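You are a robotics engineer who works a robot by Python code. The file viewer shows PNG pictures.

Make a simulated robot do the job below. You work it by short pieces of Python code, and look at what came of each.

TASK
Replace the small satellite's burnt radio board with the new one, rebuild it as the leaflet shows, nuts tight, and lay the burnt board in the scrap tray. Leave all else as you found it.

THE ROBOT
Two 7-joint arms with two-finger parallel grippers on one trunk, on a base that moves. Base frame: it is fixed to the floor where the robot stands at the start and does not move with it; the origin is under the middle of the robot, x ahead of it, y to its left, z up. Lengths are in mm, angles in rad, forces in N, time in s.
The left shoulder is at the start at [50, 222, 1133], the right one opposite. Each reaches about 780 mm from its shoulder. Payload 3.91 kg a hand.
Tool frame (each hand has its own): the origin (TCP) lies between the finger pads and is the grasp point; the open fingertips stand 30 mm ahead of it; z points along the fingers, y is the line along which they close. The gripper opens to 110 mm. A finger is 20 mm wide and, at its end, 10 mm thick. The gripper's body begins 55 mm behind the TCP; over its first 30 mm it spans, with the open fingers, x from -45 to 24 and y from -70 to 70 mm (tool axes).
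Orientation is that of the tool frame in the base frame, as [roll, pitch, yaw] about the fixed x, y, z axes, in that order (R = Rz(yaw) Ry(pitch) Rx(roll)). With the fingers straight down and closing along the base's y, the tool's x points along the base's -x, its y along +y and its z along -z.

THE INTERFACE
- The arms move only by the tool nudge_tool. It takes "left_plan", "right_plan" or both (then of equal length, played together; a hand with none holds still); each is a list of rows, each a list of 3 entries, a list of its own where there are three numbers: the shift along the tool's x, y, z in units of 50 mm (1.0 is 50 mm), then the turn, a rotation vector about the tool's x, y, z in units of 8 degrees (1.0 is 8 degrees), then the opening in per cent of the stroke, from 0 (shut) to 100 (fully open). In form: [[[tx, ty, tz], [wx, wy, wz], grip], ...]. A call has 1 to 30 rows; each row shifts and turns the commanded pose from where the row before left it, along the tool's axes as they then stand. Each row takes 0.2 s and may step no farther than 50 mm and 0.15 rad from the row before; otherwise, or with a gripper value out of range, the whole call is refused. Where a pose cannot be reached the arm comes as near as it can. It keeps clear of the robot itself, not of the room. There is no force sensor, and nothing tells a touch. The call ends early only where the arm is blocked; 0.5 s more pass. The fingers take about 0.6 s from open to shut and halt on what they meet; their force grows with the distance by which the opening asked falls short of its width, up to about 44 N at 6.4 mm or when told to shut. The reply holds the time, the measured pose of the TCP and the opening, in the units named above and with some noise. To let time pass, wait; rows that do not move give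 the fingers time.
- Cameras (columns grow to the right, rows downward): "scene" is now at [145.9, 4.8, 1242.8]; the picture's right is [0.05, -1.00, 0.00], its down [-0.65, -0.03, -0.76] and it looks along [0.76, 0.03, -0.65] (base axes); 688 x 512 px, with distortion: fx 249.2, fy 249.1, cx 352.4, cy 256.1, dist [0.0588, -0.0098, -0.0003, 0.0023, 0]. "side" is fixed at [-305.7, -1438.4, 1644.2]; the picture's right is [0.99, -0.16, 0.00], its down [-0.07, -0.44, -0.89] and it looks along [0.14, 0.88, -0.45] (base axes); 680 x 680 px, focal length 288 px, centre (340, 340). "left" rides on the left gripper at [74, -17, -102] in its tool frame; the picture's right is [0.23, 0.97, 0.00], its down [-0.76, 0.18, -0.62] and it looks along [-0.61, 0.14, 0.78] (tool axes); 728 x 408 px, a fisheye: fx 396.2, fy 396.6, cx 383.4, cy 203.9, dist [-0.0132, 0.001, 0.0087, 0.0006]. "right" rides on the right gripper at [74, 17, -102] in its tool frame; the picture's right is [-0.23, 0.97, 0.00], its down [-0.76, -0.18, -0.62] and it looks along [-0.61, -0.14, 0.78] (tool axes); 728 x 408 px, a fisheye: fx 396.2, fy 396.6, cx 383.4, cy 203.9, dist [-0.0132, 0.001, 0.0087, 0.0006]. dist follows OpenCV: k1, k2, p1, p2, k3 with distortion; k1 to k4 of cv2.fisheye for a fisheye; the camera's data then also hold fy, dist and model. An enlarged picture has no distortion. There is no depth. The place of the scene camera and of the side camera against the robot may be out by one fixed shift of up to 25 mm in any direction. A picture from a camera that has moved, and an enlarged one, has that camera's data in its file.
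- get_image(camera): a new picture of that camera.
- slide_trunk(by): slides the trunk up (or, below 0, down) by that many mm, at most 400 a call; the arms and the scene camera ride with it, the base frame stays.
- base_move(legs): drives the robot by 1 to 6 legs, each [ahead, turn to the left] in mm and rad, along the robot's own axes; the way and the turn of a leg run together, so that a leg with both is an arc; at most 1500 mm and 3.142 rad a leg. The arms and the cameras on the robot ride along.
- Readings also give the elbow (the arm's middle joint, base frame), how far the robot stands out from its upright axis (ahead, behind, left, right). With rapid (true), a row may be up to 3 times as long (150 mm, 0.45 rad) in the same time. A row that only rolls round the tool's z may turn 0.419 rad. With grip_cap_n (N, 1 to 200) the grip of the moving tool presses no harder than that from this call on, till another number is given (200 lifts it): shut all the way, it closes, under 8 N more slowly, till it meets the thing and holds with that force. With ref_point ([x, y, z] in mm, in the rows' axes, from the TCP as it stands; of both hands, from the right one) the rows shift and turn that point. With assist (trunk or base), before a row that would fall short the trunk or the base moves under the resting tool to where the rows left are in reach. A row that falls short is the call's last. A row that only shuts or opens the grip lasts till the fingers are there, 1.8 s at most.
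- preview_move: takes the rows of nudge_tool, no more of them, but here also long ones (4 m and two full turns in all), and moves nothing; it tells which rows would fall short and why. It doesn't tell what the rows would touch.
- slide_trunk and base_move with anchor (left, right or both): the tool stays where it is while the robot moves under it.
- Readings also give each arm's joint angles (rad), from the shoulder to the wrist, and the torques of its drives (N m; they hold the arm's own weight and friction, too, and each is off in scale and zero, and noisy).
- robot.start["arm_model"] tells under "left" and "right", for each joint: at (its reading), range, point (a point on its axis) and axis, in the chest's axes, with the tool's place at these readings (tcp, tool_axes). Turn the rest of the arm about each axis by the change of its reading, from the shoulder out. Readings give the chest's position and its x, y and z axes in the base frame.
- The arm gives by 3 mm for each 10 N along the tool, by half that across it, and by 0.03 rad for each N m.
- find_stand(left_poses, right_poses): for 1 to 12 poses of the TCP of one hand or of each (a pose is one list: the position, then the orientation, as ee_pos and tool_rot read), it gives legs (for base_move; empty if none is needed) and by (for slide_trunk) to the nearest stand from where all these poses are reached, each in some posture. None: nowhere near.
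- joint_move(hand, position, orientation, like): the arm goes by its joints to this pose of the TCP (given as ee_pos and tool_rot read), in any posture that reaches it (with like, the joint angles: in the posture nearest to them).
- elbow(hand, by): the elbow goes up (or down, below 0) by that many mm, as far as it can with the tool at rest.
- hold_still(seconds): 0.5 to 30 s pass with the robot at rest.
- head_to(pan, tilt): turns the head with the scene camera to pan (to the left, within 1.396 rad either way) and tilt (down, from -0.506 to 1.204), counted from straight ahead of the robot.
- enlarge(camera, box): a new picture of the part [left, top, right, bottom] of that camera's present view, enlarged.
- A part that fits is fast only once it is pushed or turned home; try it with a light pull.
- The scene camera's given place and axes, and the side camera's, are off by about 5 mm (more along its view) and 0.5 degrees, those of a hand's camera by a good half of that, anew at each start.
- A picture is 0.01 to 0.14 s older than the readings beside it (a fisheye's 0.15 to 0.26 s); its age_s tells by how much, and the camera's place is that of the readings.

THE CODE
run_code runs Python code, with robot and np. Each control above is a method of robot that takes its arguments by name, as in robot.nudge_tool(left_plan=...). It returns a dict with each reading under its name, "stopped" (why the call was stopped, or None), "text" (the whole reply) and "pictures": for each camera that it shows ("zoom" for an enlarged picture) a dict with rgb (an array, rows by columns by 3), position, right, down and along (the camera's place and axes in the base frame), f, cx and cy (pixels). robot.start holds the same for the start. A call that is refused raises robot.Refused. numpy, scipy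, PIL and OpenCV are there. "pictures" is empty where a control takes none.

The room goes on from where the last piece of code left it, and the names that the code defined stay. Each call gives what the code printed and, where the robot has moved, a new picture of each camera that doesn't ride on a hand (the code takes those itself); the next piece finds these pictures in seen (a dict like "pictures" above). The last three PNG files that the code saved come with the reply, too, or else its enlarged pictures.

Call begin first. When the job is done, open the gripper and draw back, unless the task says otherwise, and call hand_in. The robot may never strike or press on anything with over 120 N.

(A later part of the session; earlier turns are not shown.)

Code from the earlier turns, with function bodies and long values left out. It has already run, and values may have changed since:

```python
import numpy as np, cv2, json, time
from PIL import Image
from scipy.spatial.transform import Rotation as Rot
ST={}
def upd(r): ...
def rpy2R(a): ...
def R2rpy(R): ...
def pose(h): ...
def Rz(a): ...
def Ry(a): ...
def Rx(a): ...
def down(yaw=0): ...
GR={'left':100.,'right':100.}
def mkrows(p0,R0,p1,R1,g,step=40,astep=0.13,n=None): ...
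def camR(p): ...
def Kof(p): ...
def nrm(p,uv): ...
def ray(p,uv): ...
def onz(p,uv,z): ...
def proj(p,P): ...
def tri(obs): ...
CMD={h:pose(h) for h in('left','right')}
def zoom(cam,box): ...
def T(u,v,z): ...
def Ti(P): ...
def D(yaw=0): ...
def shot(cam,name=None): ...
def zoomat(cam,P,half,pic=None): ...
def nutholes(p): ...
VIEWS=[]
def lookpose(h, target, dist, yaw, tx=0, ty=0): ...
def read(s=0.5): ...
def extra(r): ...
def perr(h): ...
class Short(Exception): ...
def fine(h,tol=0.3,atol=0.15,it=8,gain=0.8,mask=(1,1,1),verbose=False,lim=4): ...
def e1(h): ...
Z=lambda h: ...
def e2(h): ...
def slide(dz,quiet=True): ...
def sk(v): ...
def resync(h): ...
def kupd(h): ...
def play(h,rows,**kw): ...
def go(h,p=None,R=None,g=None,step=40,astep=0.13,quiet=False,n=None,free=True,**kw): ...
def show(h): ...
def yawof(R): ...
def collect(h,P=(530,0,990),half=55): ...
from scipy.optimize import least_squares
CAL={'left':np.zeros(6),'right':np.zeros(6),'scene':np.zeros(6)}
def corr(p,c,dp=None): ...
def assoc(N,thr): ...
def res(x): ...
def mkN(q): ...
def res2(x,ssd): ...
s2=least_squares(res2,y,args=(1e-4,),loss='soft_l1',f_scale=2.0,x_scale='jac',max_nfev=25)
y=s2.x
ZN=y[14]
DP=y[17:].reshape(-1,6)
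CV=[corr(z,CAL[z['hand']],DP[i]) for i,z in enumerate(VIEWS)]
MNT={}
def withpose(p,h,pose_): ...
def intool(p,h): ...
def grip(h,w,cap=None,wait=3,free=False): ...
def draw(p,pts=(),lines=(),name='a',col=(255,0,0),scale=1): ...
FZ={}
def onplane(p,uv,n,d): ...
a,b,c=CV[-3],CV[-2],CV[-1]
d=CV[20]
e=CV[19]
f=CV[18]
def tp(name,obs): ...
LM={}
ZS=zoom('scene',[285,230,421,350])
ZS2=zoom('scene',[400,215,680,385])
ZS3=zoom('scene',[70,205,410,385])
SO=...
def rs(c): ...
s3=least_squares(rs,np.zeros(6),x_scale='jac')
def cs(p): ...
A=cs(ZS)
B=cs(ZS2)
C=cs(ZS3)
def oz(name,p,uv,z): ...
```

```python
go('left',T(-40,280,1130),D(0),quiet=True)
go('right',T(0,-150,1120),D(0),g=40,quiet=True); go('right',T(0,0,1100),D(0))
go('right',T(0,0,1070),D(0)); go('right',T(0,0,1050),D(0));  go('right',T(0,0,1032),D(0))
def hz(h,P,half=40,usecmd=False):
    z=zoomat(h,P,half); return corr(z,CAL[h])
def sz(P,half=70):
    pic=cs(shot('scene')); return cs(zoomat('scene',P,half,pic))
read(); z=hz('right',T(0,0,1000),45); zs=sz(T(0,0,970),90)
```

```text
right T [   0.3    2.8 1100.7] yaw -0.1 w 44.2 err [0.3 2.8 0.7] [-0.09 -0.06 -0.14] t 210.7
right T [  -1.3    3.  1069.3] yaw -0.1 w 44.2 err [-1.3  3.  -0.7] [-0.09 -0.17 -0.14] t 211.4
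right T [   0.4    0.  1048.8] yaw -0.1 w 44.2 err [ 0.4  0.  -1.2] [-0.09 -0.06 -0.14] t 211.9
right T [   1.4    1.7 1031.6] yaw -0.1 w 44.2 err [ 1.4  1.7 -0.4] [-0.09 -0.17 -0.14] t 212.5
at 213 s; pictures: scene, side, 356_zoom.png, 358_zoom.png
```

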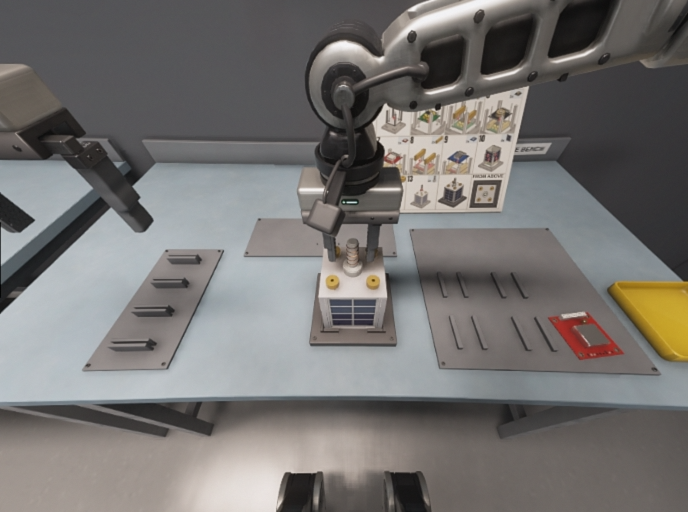

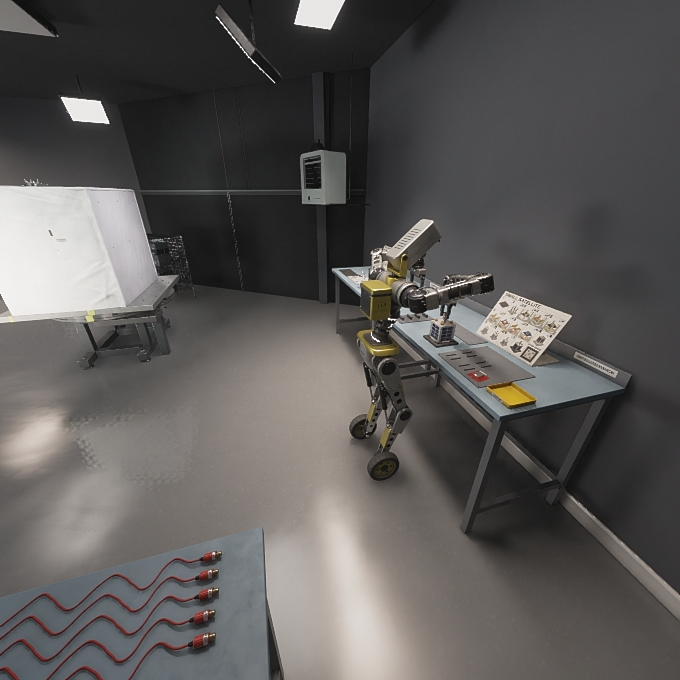

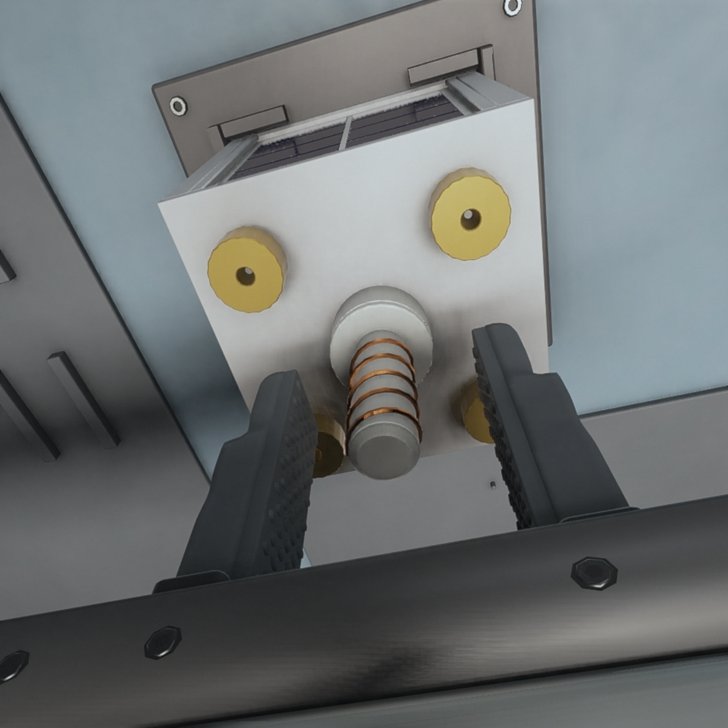

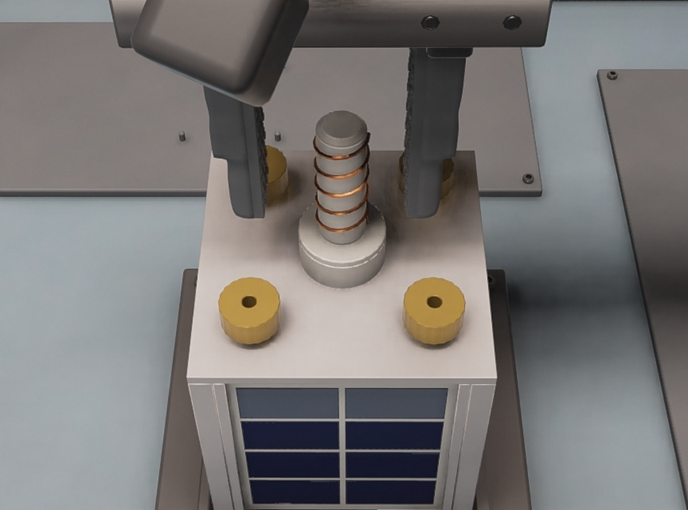

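```python
def locate(z,h,obs,sp=1.5,sr=0.003):
    # z: corrected picture; obs: list of (uv, P). Returns the picture with refined pose and the tool pose
    def r_(d): 
        q=corr(z,np.zeros(6),d); return np.r_[np.concatenate([(proj(q,P)[0]-uv)/0.7 for uv,P in obs]),d[:3]/sp,d[3:]/sr]
    s=least_squares(r_,np.zeros(6),x_scale='jac',loss='soft_l1',f_scale=2.); q=corr(z,np.zeros(6),s.x)
    Rt=camR(q)@MNT[h][1].T; pt=q['position']-Rt@MNT[h][0]
    return q,(pt,Rt),np.abs(r_(s.x)[:-6]).max()*0.7
NUTS={'FL':(-30,30),'FR':(-30,-30),'BL':(30,30),'BR':(30,-30)}
def autoobs(z,Ps,thr=25):
    det=np.array(nutholes(z)); obs=[]
    for P in Ps:
        if len(det)==0: break
        k=np.linalg.norm(det[:,:2]-proj(z,P)[0],axis=1)
        if k.min()<thr: obs.append((det[k.argmin(),:2],P))
    return obs
ob=autoobs(z,[T(-30,30,ZN),T(-30,-30,ZN)])+[((158,203),T(-50,-50,970.4)),((532,99),T(-50,50,970.4))]
q,(pt,Rt),e=locate(z,'right',ob); print(Ti(pt),e,Ti(CMD['right'][0]))
go('right',T(0,-1,1032),D(0),free=False)
print(grip('right',0,cap=25,wait=6)); show('right')
z1=sz(T(0,0,940),110)
go('right',T(0,-1,1036),D(0),free=False,step=2); read()
z2=sz(T(0,0,940),110)
```

```text
[   0.407    1.365 1032.998] 0.8307192634282501 [   0.137    0.165 1031.967]
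right T [   1.    -1.3 1031.9] yaw -0.1 w 44.2 err [ 1.  -0.3 -0.1] [-0.09 -0.17 -0.14] t 213.5
15.0
right T [   0.8   -0.5 1031. ] yaw -0.1 w 15.0 err [ 0.8  0.5 -1. ] [-0.09 -0.17 -0.14] t 216.1
right T [   1.3   -1.7 1036.5] yaw -0.1 w 15.0 err [ 1.3 -0.7  0.5] [-0.09 -0.17 -0.14] t 216.8
at 217 s; pictures: scene, side, 363_zoom.png, 367_zoom.png
```

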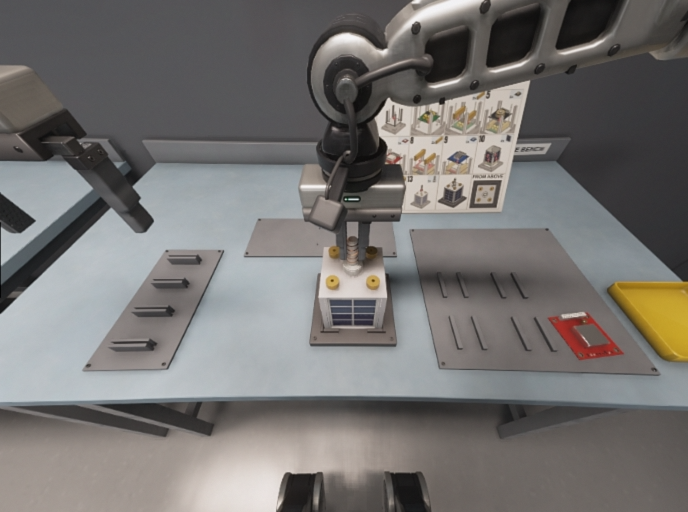

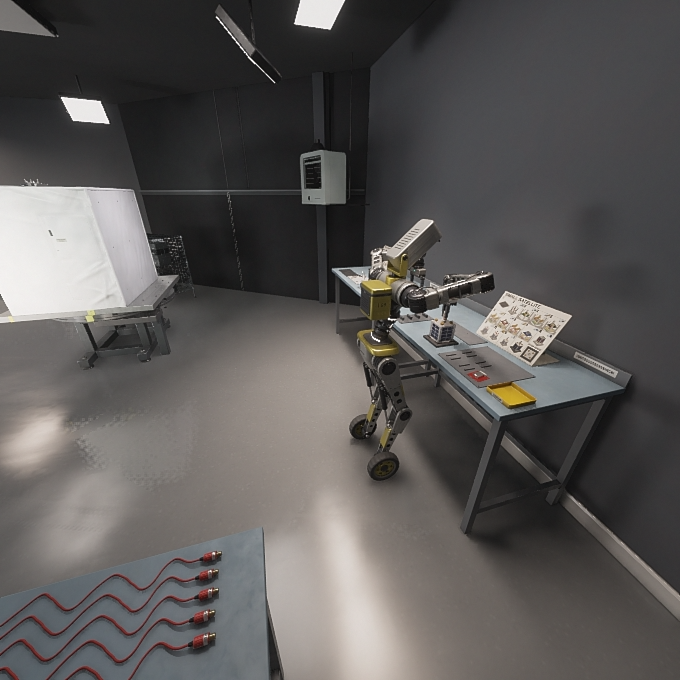

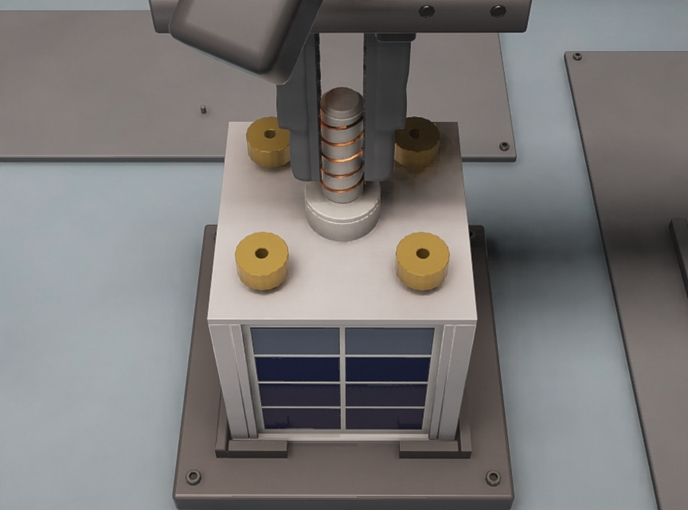

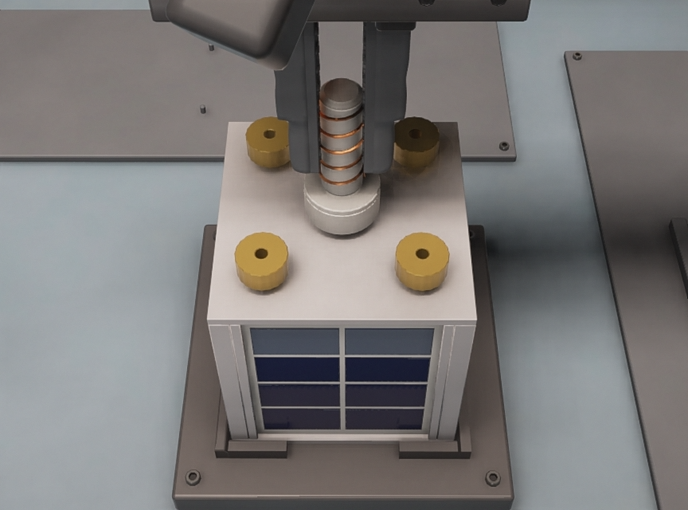

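```python
go('right',T(0,-1,1050),D(0),free=False,step=4); go('right',T(0,-1,1085),D(0),step=15); read()
z1=sz(T(0,0,1000),80); zA=hz('right',T(0,0,1020),45)
```

```text
right T [   1.6   -0.9 1050.9] yaw -0.1 w 15.0 err [1.6 0.1 0.9] [-0.03 -0.17 -0.14] t 218.4
right T [   0.7   -2.2 1085.2] yaw -0.1 w 15.0 err [ 0.7 -1.2  0.2] [-0.09 -0.17 -0.14] t 219.4
at 220 s; pictures: scene, side, 373_zoom.png, 375_zoom.png
```

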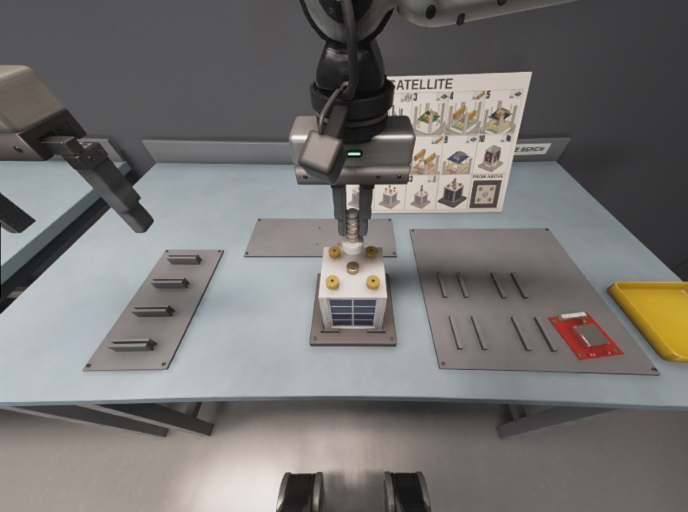

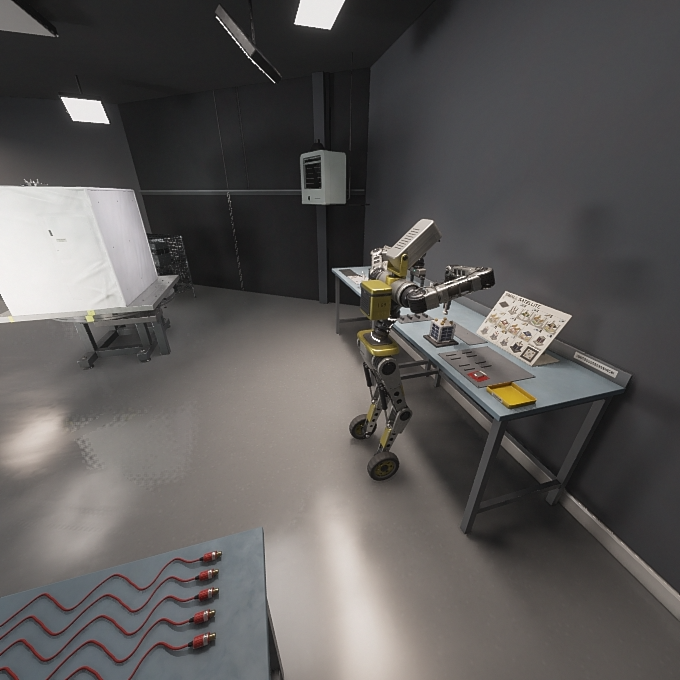

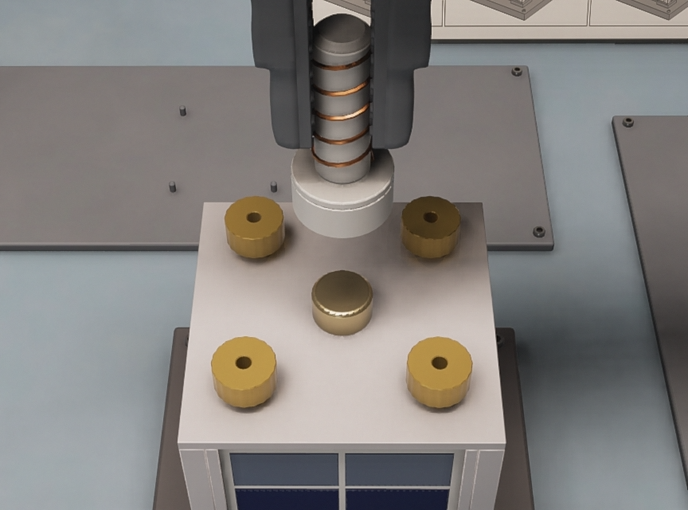

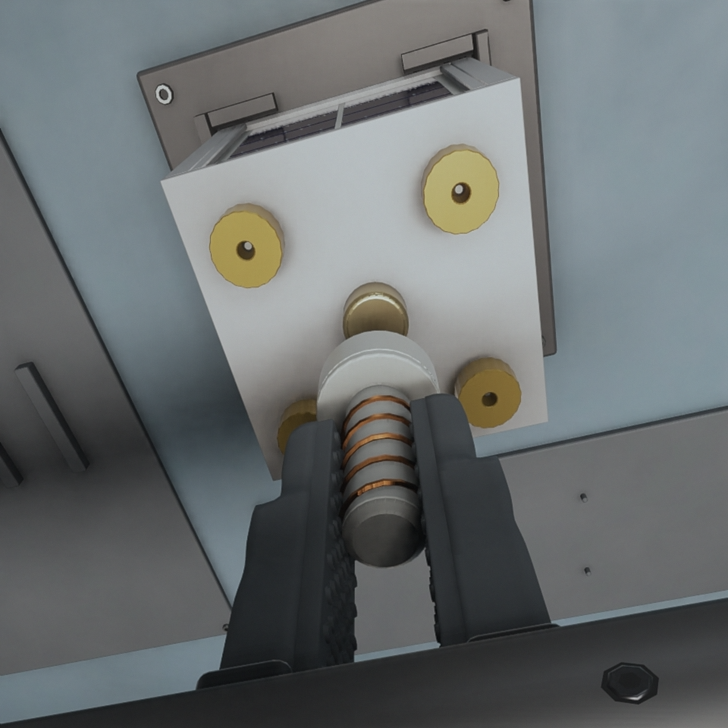

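```python
go('right',T(175,-60,1085),D(0),step=30); go('right',T(175,-60,935),D(0),step=30); go('right',T(175,-60,921),D(0),step=7)
read(); z=hz('right',T(175,-60,870),45)
go('right',T(175,-60,915),D(0),step=2,free=False); read(); z=hz('right',T(175,-60,870),45)
```

```text
right T [ 175.3  -59.2 1085.3] yaw -0.1 w 15.0 err [0.3 0.8 0.3] [-0.03  0.06 -0.14] t 221.7
right T [175.2 -61.2 935.9] yaw -0.1 w 15.0 err [ 0.2 -1.2  0.9] [-0.09 -0.06 -0.14] t 223.3
right T [175.  -59.3 920.8] yaw -0.0 w 15.0 err [-0.   0.7 -0.2] [-0.03  0.   -0.03] t 224.4
right T [174.9 -59.4 916.1] yaw -0.1 w 15.0 err [-0.1  0.6  1.1] [-0.03  0.   -0.08] t 225.6
at 226 s; pictures: scene, side, 382_zoom.png, 386_zoom.png
```

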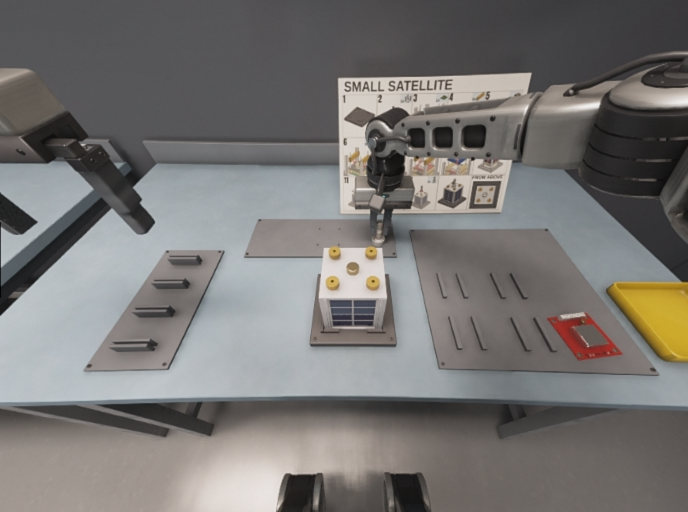

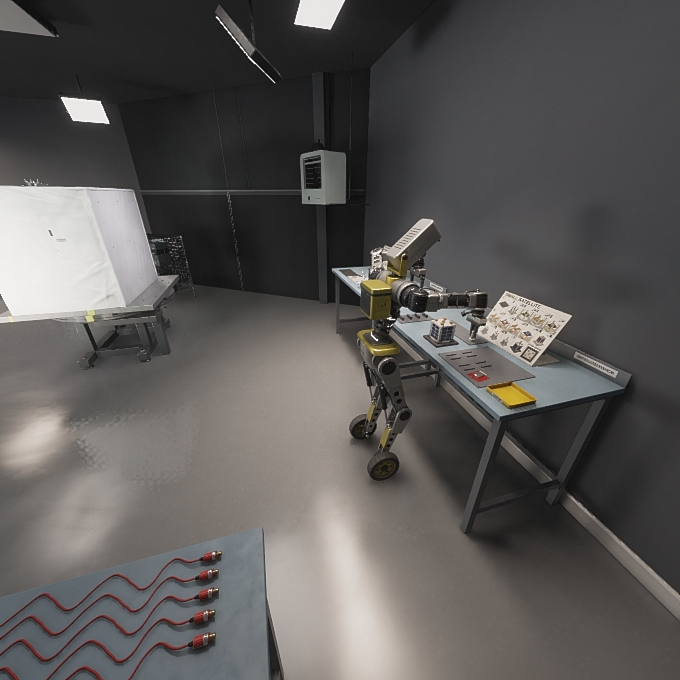

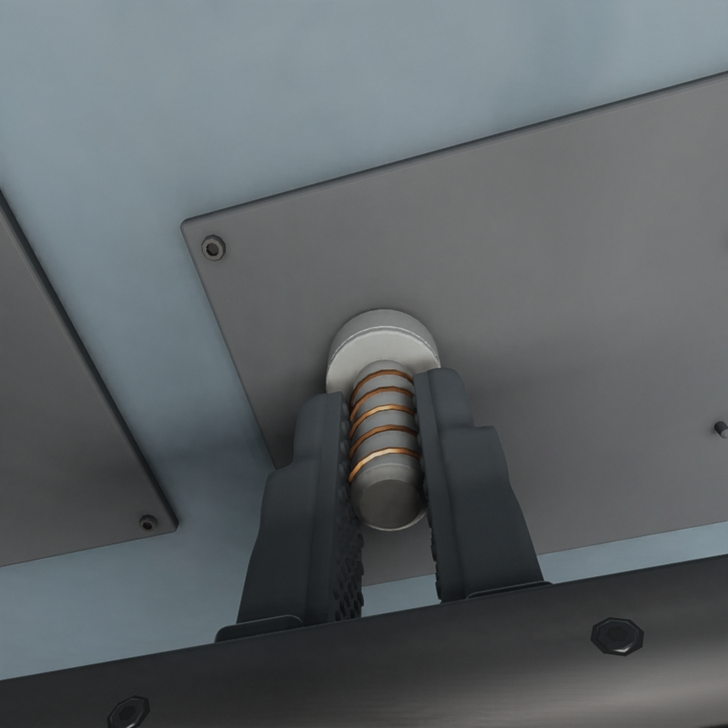

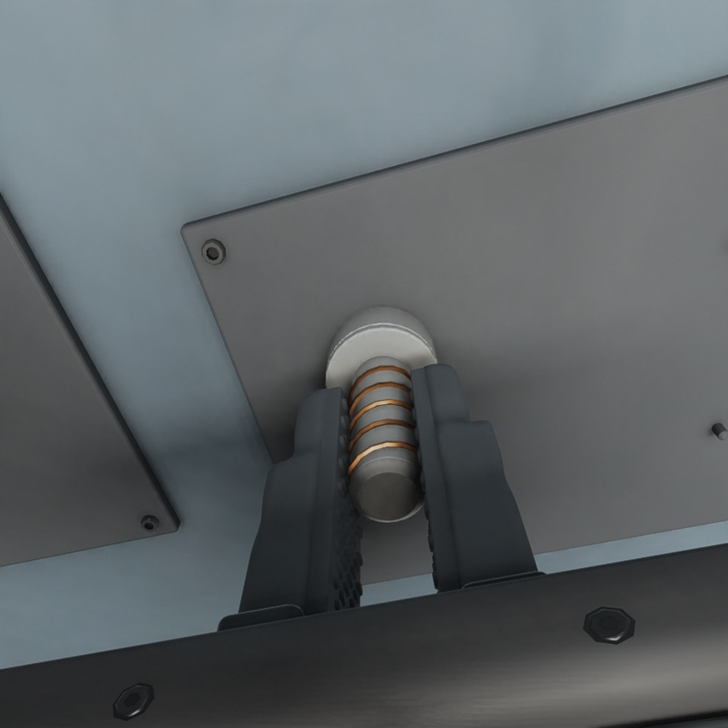

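```python
go('right',T(175,-60,914),D(0),free=False)
grip('right',22); grip('right',44); z=hz('right',T(175,-60,870),45)
go('right',T(175,-60,1070),D(0),step=25)
go('right',T(0,-300,1110),D(0))
ANT=(175,-60)
go('left',T(-30,100,1090),D(0),g=32/1.1); go('left',T(-30,30,1060),D(0)); go('left',T(-30,30,1030),D(0))
read(); z=hz('left',T(-30,30,985),35)
```

```text
right T [174.9 -59.4 916.1] yaw -0.1 w 15.0 err [-0.1  0.6  2.1] [-0.03  0.   -0.08] t 226.4
right T [ 175.4  -60.4 1070.2] yaw -0.1 w 43.5 err [ 0.4 -0.4  0.2] [-0.03 -0.06 -0.08] t 230.2
right T [  -1.3 -298.5 1110.4] yaw -0.1 w 43.5 err [-1.3  1.5  0.4] [ 0.03 -0.23 -0.08] t 232.3
left T [ -29.6  100.7 1089.8] yaw 0.4 w 31.5 err [ 0.4  0.7 -0.2] [ 0.03 -0.06  0.38] t 233.9
left T [ -27.    30.9 1059.3] yaw 0.4 w 31.5 err [ 3.   0.9 -0.7] [ 0.09 -0.17  0.43] t 234.9
left T [ -28.5   28.1 1028. ] yaw 0.3 w 31.5 err [ 1.5 -1.9 -2. ] [-0.03 -0.17  0.32] t 235.5
at 236 s; pictures: scene, side, 392_zoom.png, 400_zoom.png
```

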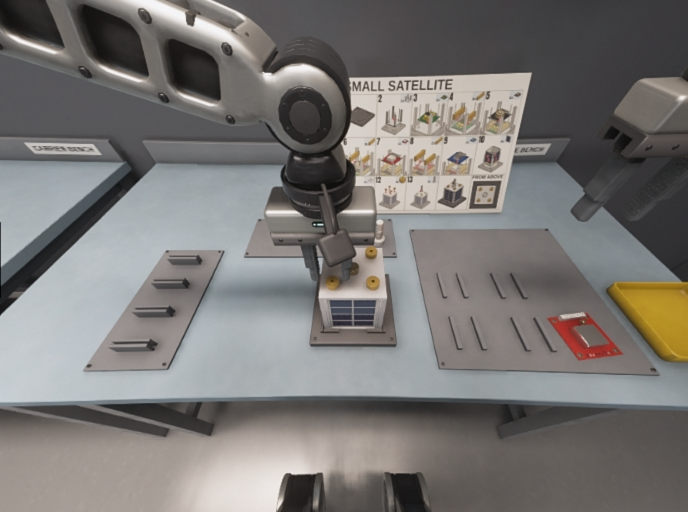

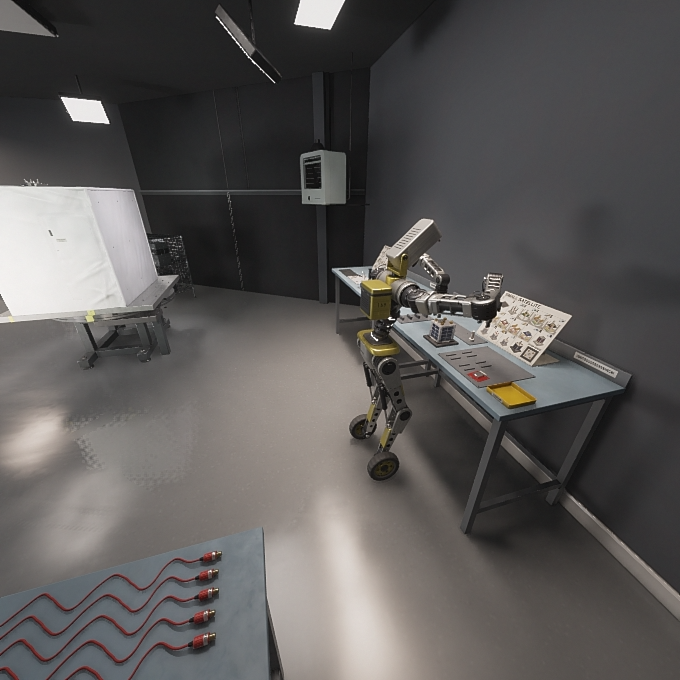

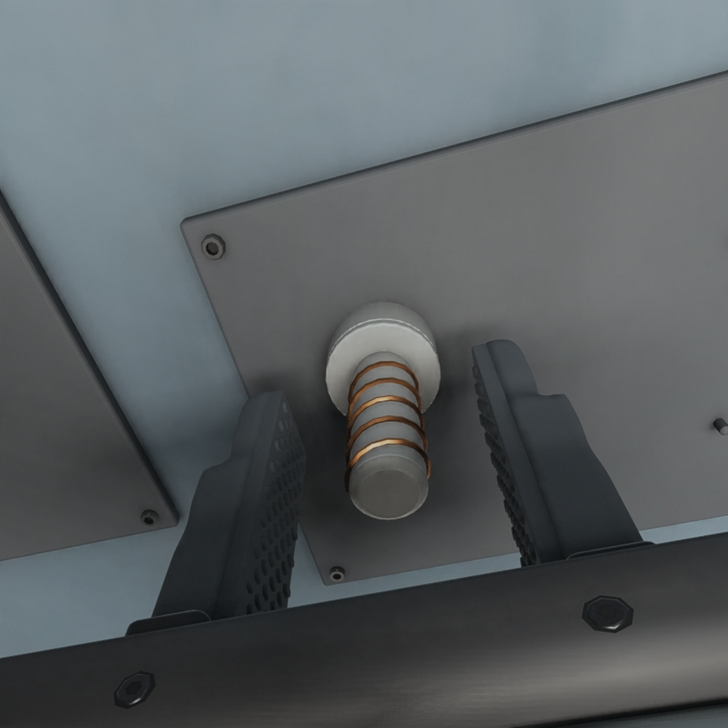

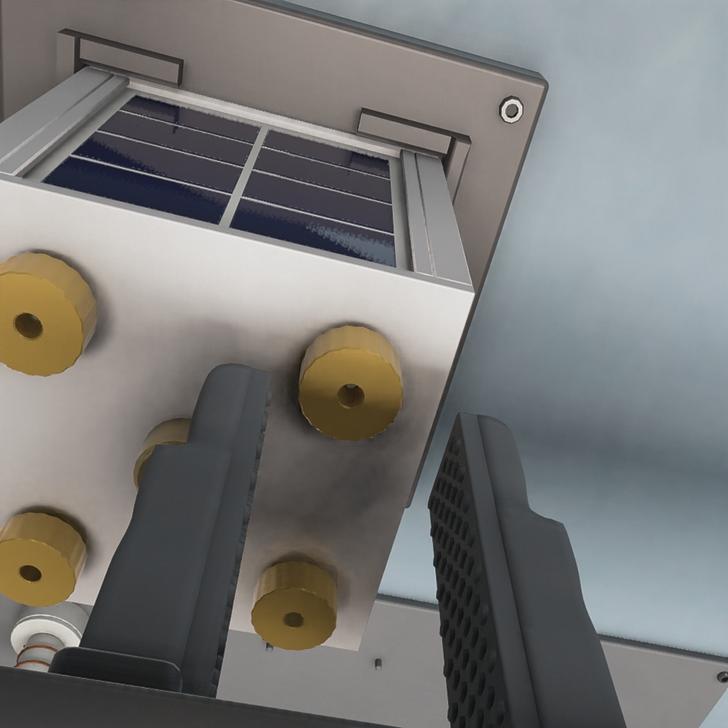

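```python
def roll(h,deg,dz=0,per=20,free=False,quiet=True):
    # turn about the (vertical) tool axis by deg (counterclockwise from above is +), with z rows in between
    n=int(np.ceil(abs(deg)/per)); rows=[]; acc=0
    for i in range(n):
        rows.append([[0,0,0],[0,0,-deg/n/8],GR[h]]); acc+=dz/n
        if abs(acc)>=0.5 or (i==n-1 and abs(acc)>1e-6): rows.append([[0,0,-acc/50],[0,0,0],GR[h]]); acc=0
    p,R=CMD[h]; CMD[h]=(p-R[:,2]*dz,R@Rz(-deg))
    r=play(h,rows)
    if not quiet: show(h)
    if free: kupd(h)
    return r
NZ={k:ZN for k in NUTS}
def nutloc(h,P,half=60,skip=()):
    read(); z=hz(h,P,half)
    ob=autoobs(z,[T(*NUTS[k],NZ[k]) for k in NUTS if k not in skip and NZ[k]])
    if len(ob)==0: print('no obs'); return z,None
    q,(pt,Rt),e=locate(z,h,ob); print('  vis',Ti(pt).round(2),'cmd',Ti(CMD[h][0]).round(2),'n',len(ob),'res %.1f'%e,'j',ST[h+'_joint angles'])
    return q,pt
h='left'
go(h,T(-30,30,1025),D(0),g=30/1.1); nutloc(h,T(-20,20,985))
for a in (-70,-70,-70):
    roll(h,a,free=True,quiet=False); nutloc(h,T(-20,20,985))
```

```text
left T [ -28.6   30.3 1023.9] yaw 0.3 w 30.1 err [ 1.4  0.3 -1.1] [-0.09  0.17  0.32] t 236.7
  vis [ -28.75   31.38 1024.37] cmd [ -29.85   30.04 1024.89] n 4 res 0.2 j [1.944, 0.33, -1.918, 1.984, 1.824, -1.237, 1.545]
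left T [ -28.2   29.5 1024.4] yaw -69.9 w 30.1 err [ 1.7 -0.6 -0.5] [0.09 0.26 0.12] t 238.4
  vis [ -29.34   30.8  1024.58] cmd [ -29.71   29.99 1024.84] n 3 res 0.2 j [1.861, 0.353, -1.831, 1.986, 1.766, -1.323, 0.342]
left T [ -28.5   29.  1024.7] yaw -140.0 w 30.1 err [ 1.2 -1.  -0.1] [ 0.27  0.07 -0.03] t 240.2
  vis [ -29.46   30.24 1024.87] cmd [ -29.62   29.93 1024.82] n 2 res 0.5 j [1.796, 0.365, -1.765, 1.984, 1.724, -1.389, -0.866]
left T [ -30.8   29.5 1024.3] yaw 150.1 w 30.1 err [-1.2 -0.4 -0.5] [-0.05  0.13  0.13] t 241.8
  vis [ -30.34   30.28 1024.79] cmd [ -29.71   29.89 1024.79] n 3 res 0.3 j [1.747, 0.375, -1.716, 1.99, 1.691, -1.433, -2.075]
at 242 s; pictures: scene, side, 409_zoom.png, 413_zoom.png, 417_zoom.png
```

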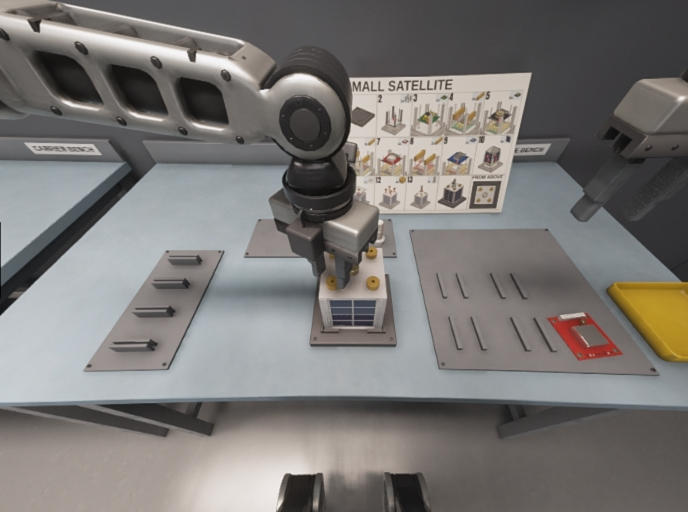

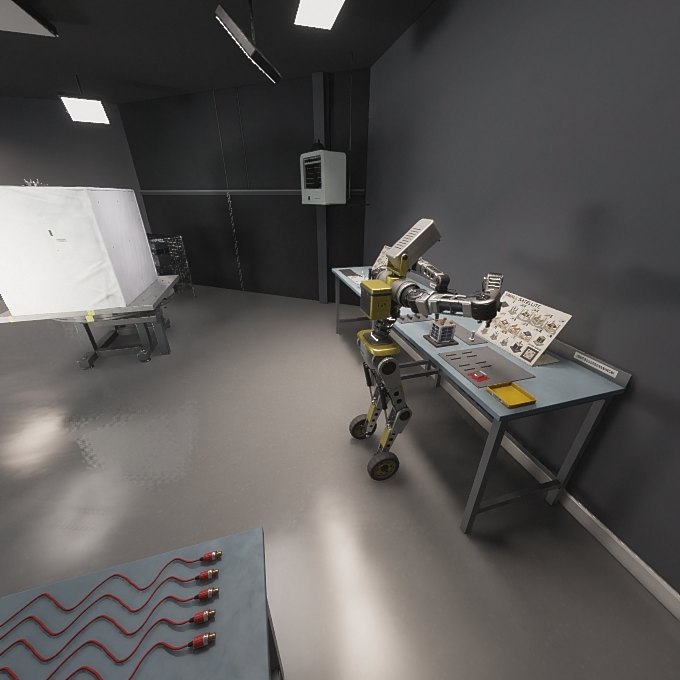

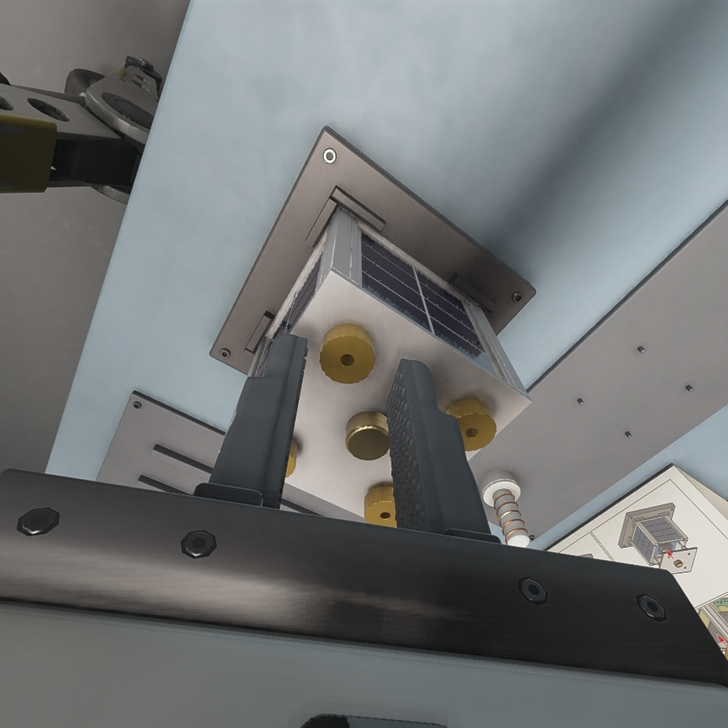

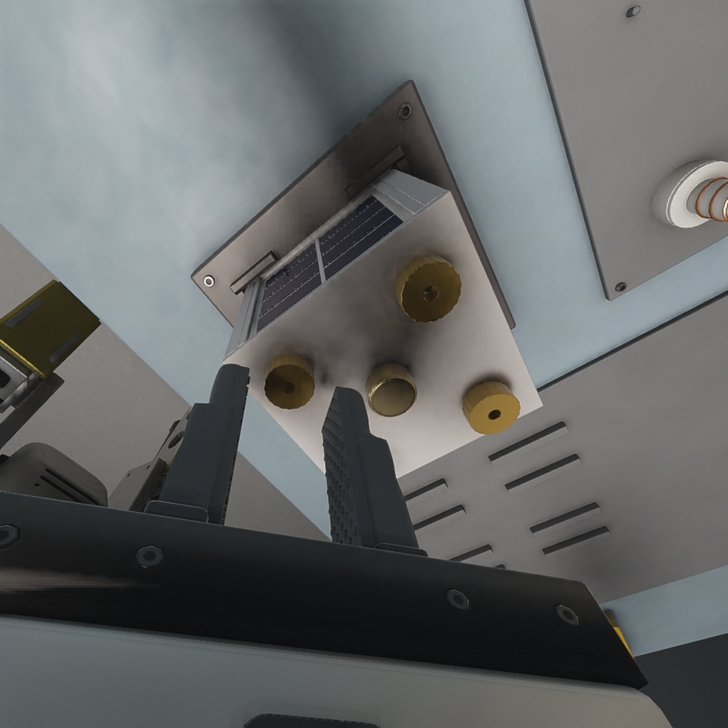

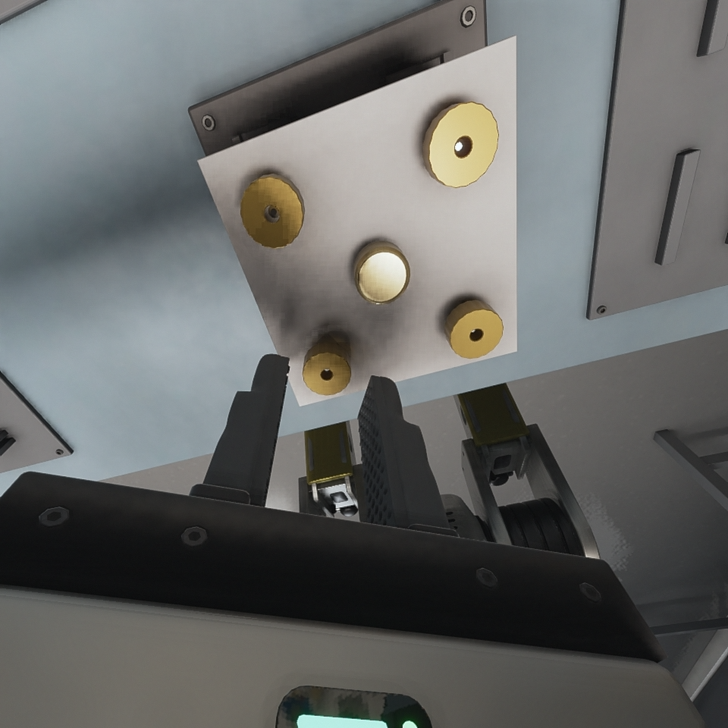

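```python
roll(h,-15,free=True)
go(h,T(-30,29.7,1005),D(-225),step=7); q,pt=nutloc(h,T(-15,15,985),45)
print(grip(h,0,cap=200,wait=4)); show(h)
z1=sz(T(-20,20,975),45)
roll(h,90,dz=0.3,per=10,quiet=False); print(ST[h+'_joint torques'])
z2=sz(T(-20,20,975),45)
```

```text
left T [ -29.3   30.1 1004.3] yaw 135.2 w 30.1 err [ 0.7  0.4 -0.7] [0.06 0.11 0.25] t 244.0
  vis [ -30.48   30.07 1005.11] cmd [ -29.95   29.73 1004.95] n 3 res 0.2 j [1.716, 0.37, -1.742, 1.988, 1.649, -1.408, -2.332]
18.6
left T [ -29.4   30.3 1004.1] yaw 135.2 w 18.6 err [ 0.6  0.6 -0.9] [0.05 0.11 0.25] t 245.6
left T [ -29.4   29.8 1004.2] yaw -134.6 w 18.6 err [ 0.5  0.1 -1.1] [-0.07  0.02  0.38] t 247.9
[12.78, 0.99, 4.85, -1.83, 0.14, -0.66, -0.11]
at 248 s; pictures: scene, side, 423_zoom.png, 426_zoom.png, 429_zoom.png
```

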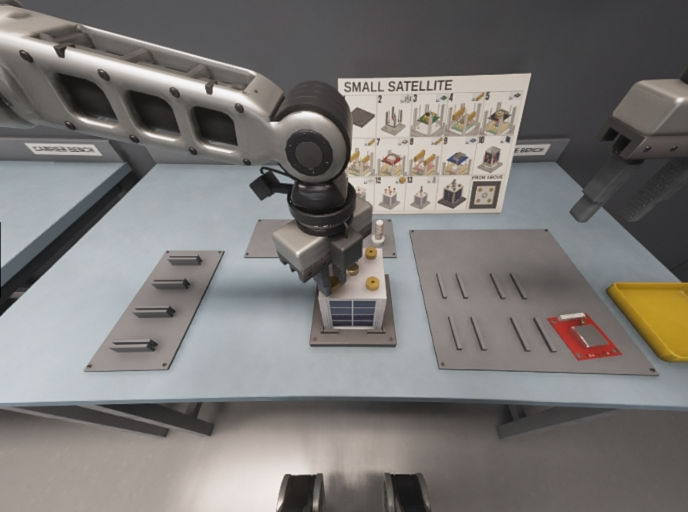

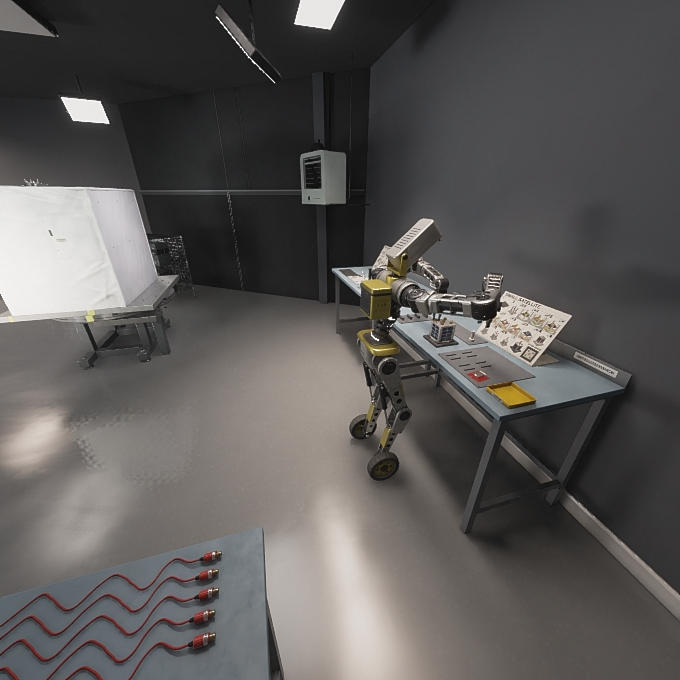

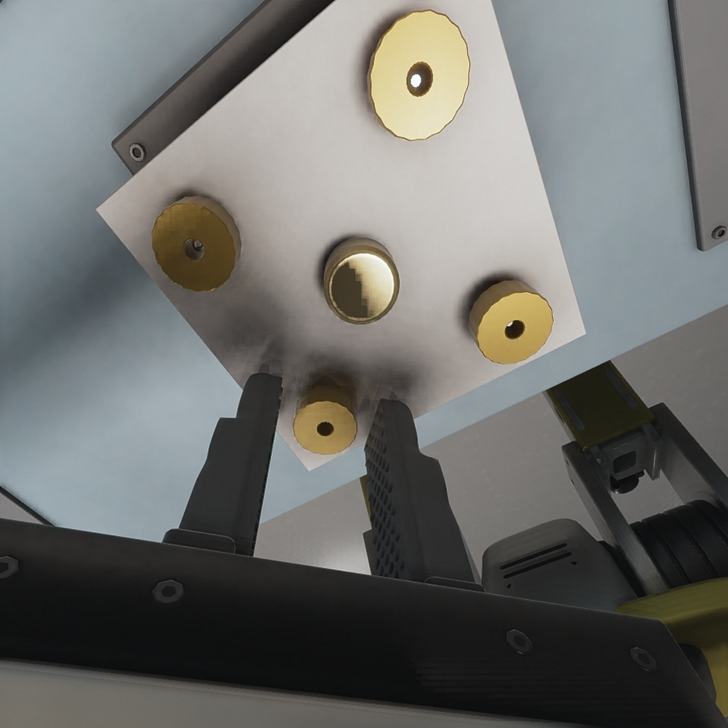

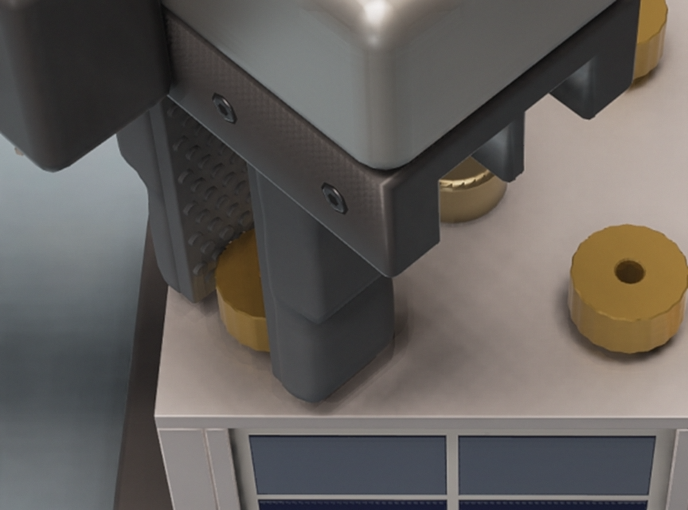

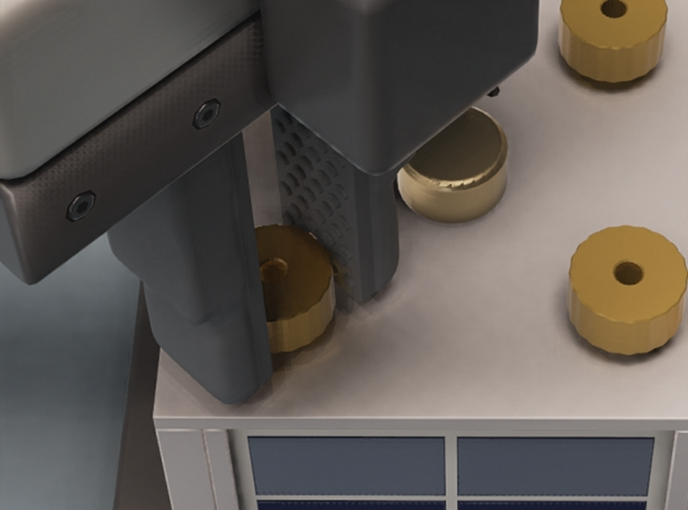

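```python
def axis_z(q,uv,uvT):
    o,d=ray(q,uv); a=T(uvT[0],uvT[1],0); t=((a[:2]-o[:2])@d[:2])/(d[:2]@d[:2]); P=o+t*d
    return P[2],np.linalg.norm(P[:2]-a[:2])
def nutheight(h,k,zg,half=55):
    P=T(*NUTS[k],zg); q,pt=nutloc(h,T(NUTS[k][0]*.6,NUTS[k][1]*.6,985),half,skip=(k,))
    ob=autoobs(q,[P],40)
    if not ob: print('nut not seen'); return None
    z,e=axis_z(q,ob[0][0],NUTS[k]); print('  nut',k,'top %.2f'%z,'rise %.2f'%(z-ZN),'off %.2f'%e); return z
roll(h,180,dz=0.6,per=15,quiet=False); print(ST[h+'_joint torques'])
grip(h,30); roll(h,-45,free=True); nutheight(h,'FL',985); z2=sz(T(-20,20,975),45)
```

```text
left T [ -29.8   29.9 1005.2] yaw 45.3 w 18.6 err [ 0.1  0.1 -0.7] [0.02 0.03 0.29] t 250.9
[11.98, 0.02, 4.72, -2.18, 0.21, 0.09, -0.15]
  vis [ -29.88   30.62 1006.7 ] cmd [ -29.9    29.7  1005.95] n 3 res 0.1 j [1.833, 0.346, -1.862, 1.991, 1.721, -1.292, 1.583]
  nut FL top 984.26 rise -0.04 off 0.16
at 253 s; pictures: scene, side, 436_zoom.png, 438_zoom.png
```

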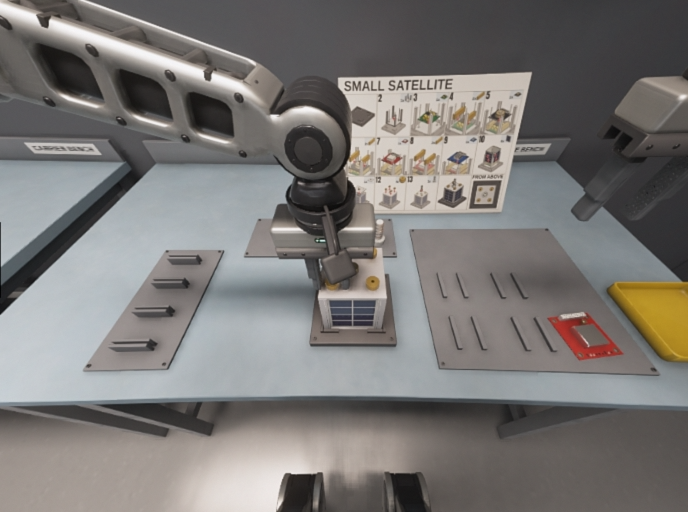

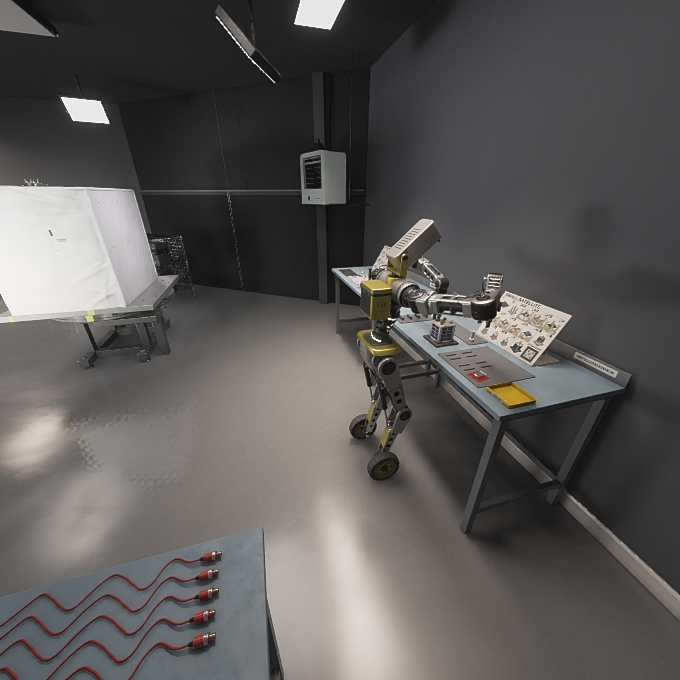

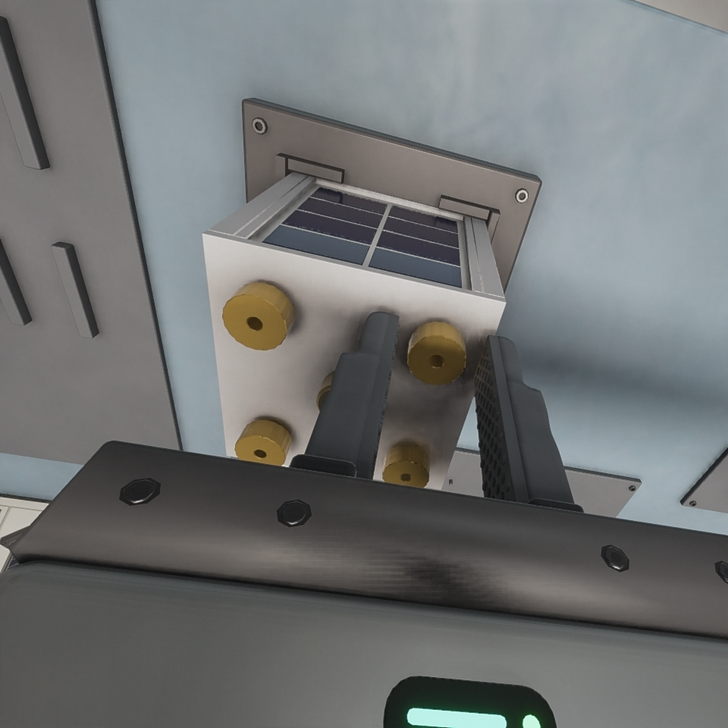

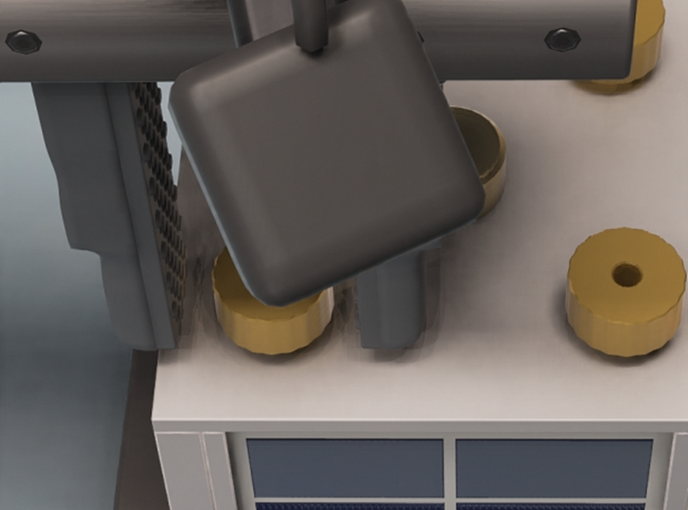

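```python
roll(h,-90,free=True)
go(h,T(-30,29.5,1005),D(-90),step=7)
print(grip(h,0,wait=4)); show(h); print(ST[h+'_joint torques'])
z1=sz(T(-20,0,930),90)
go(h,T(-30,29.5,1008),D(-90),step=1.5,free=False); read(); print(ST[h+'_joint torques'])
z2=sz(T(-20,0,930),90); nutheight(h,'FL',986)
```

```text
left T [ -30.5   27.8 1006.4] yaw -89.8 w 29.7 err [-0.5 -1.7  1.4] [-0.11  0.21  0.18] t 255.3
18.8
left T [ -30.6   28.  1006.3] yaw -89.8 w 18.8 err [-0.5 -1.5  1.2] [-0.11  0.2   0.18] t 256.5
[11.94, -0.09, 4.98, -2.57, 0.0, 0.02, -0.18]
left T [ -30.6   28.  1006.3] yaw -89.8 w 18.8 err [-0.6 -1.5 -1.7] [-0.11  0.21  0.18] t 257.1
[13.76, 0.3, 7.24, -2.81, 0.15, -0.22, -0.19]
  vis [ -29.51   29.66 1005.86] cmd [ -30.    29.5 1008. ] n 1 res 0.1 j [1.78, 0.356, -1.808, 1.986, 1.693, -1.342, 0.012]
nut not seen
at 258 s; pictures: scene, side, 444_zoom.png, 448_zoom.png, 451_zoom.png
```

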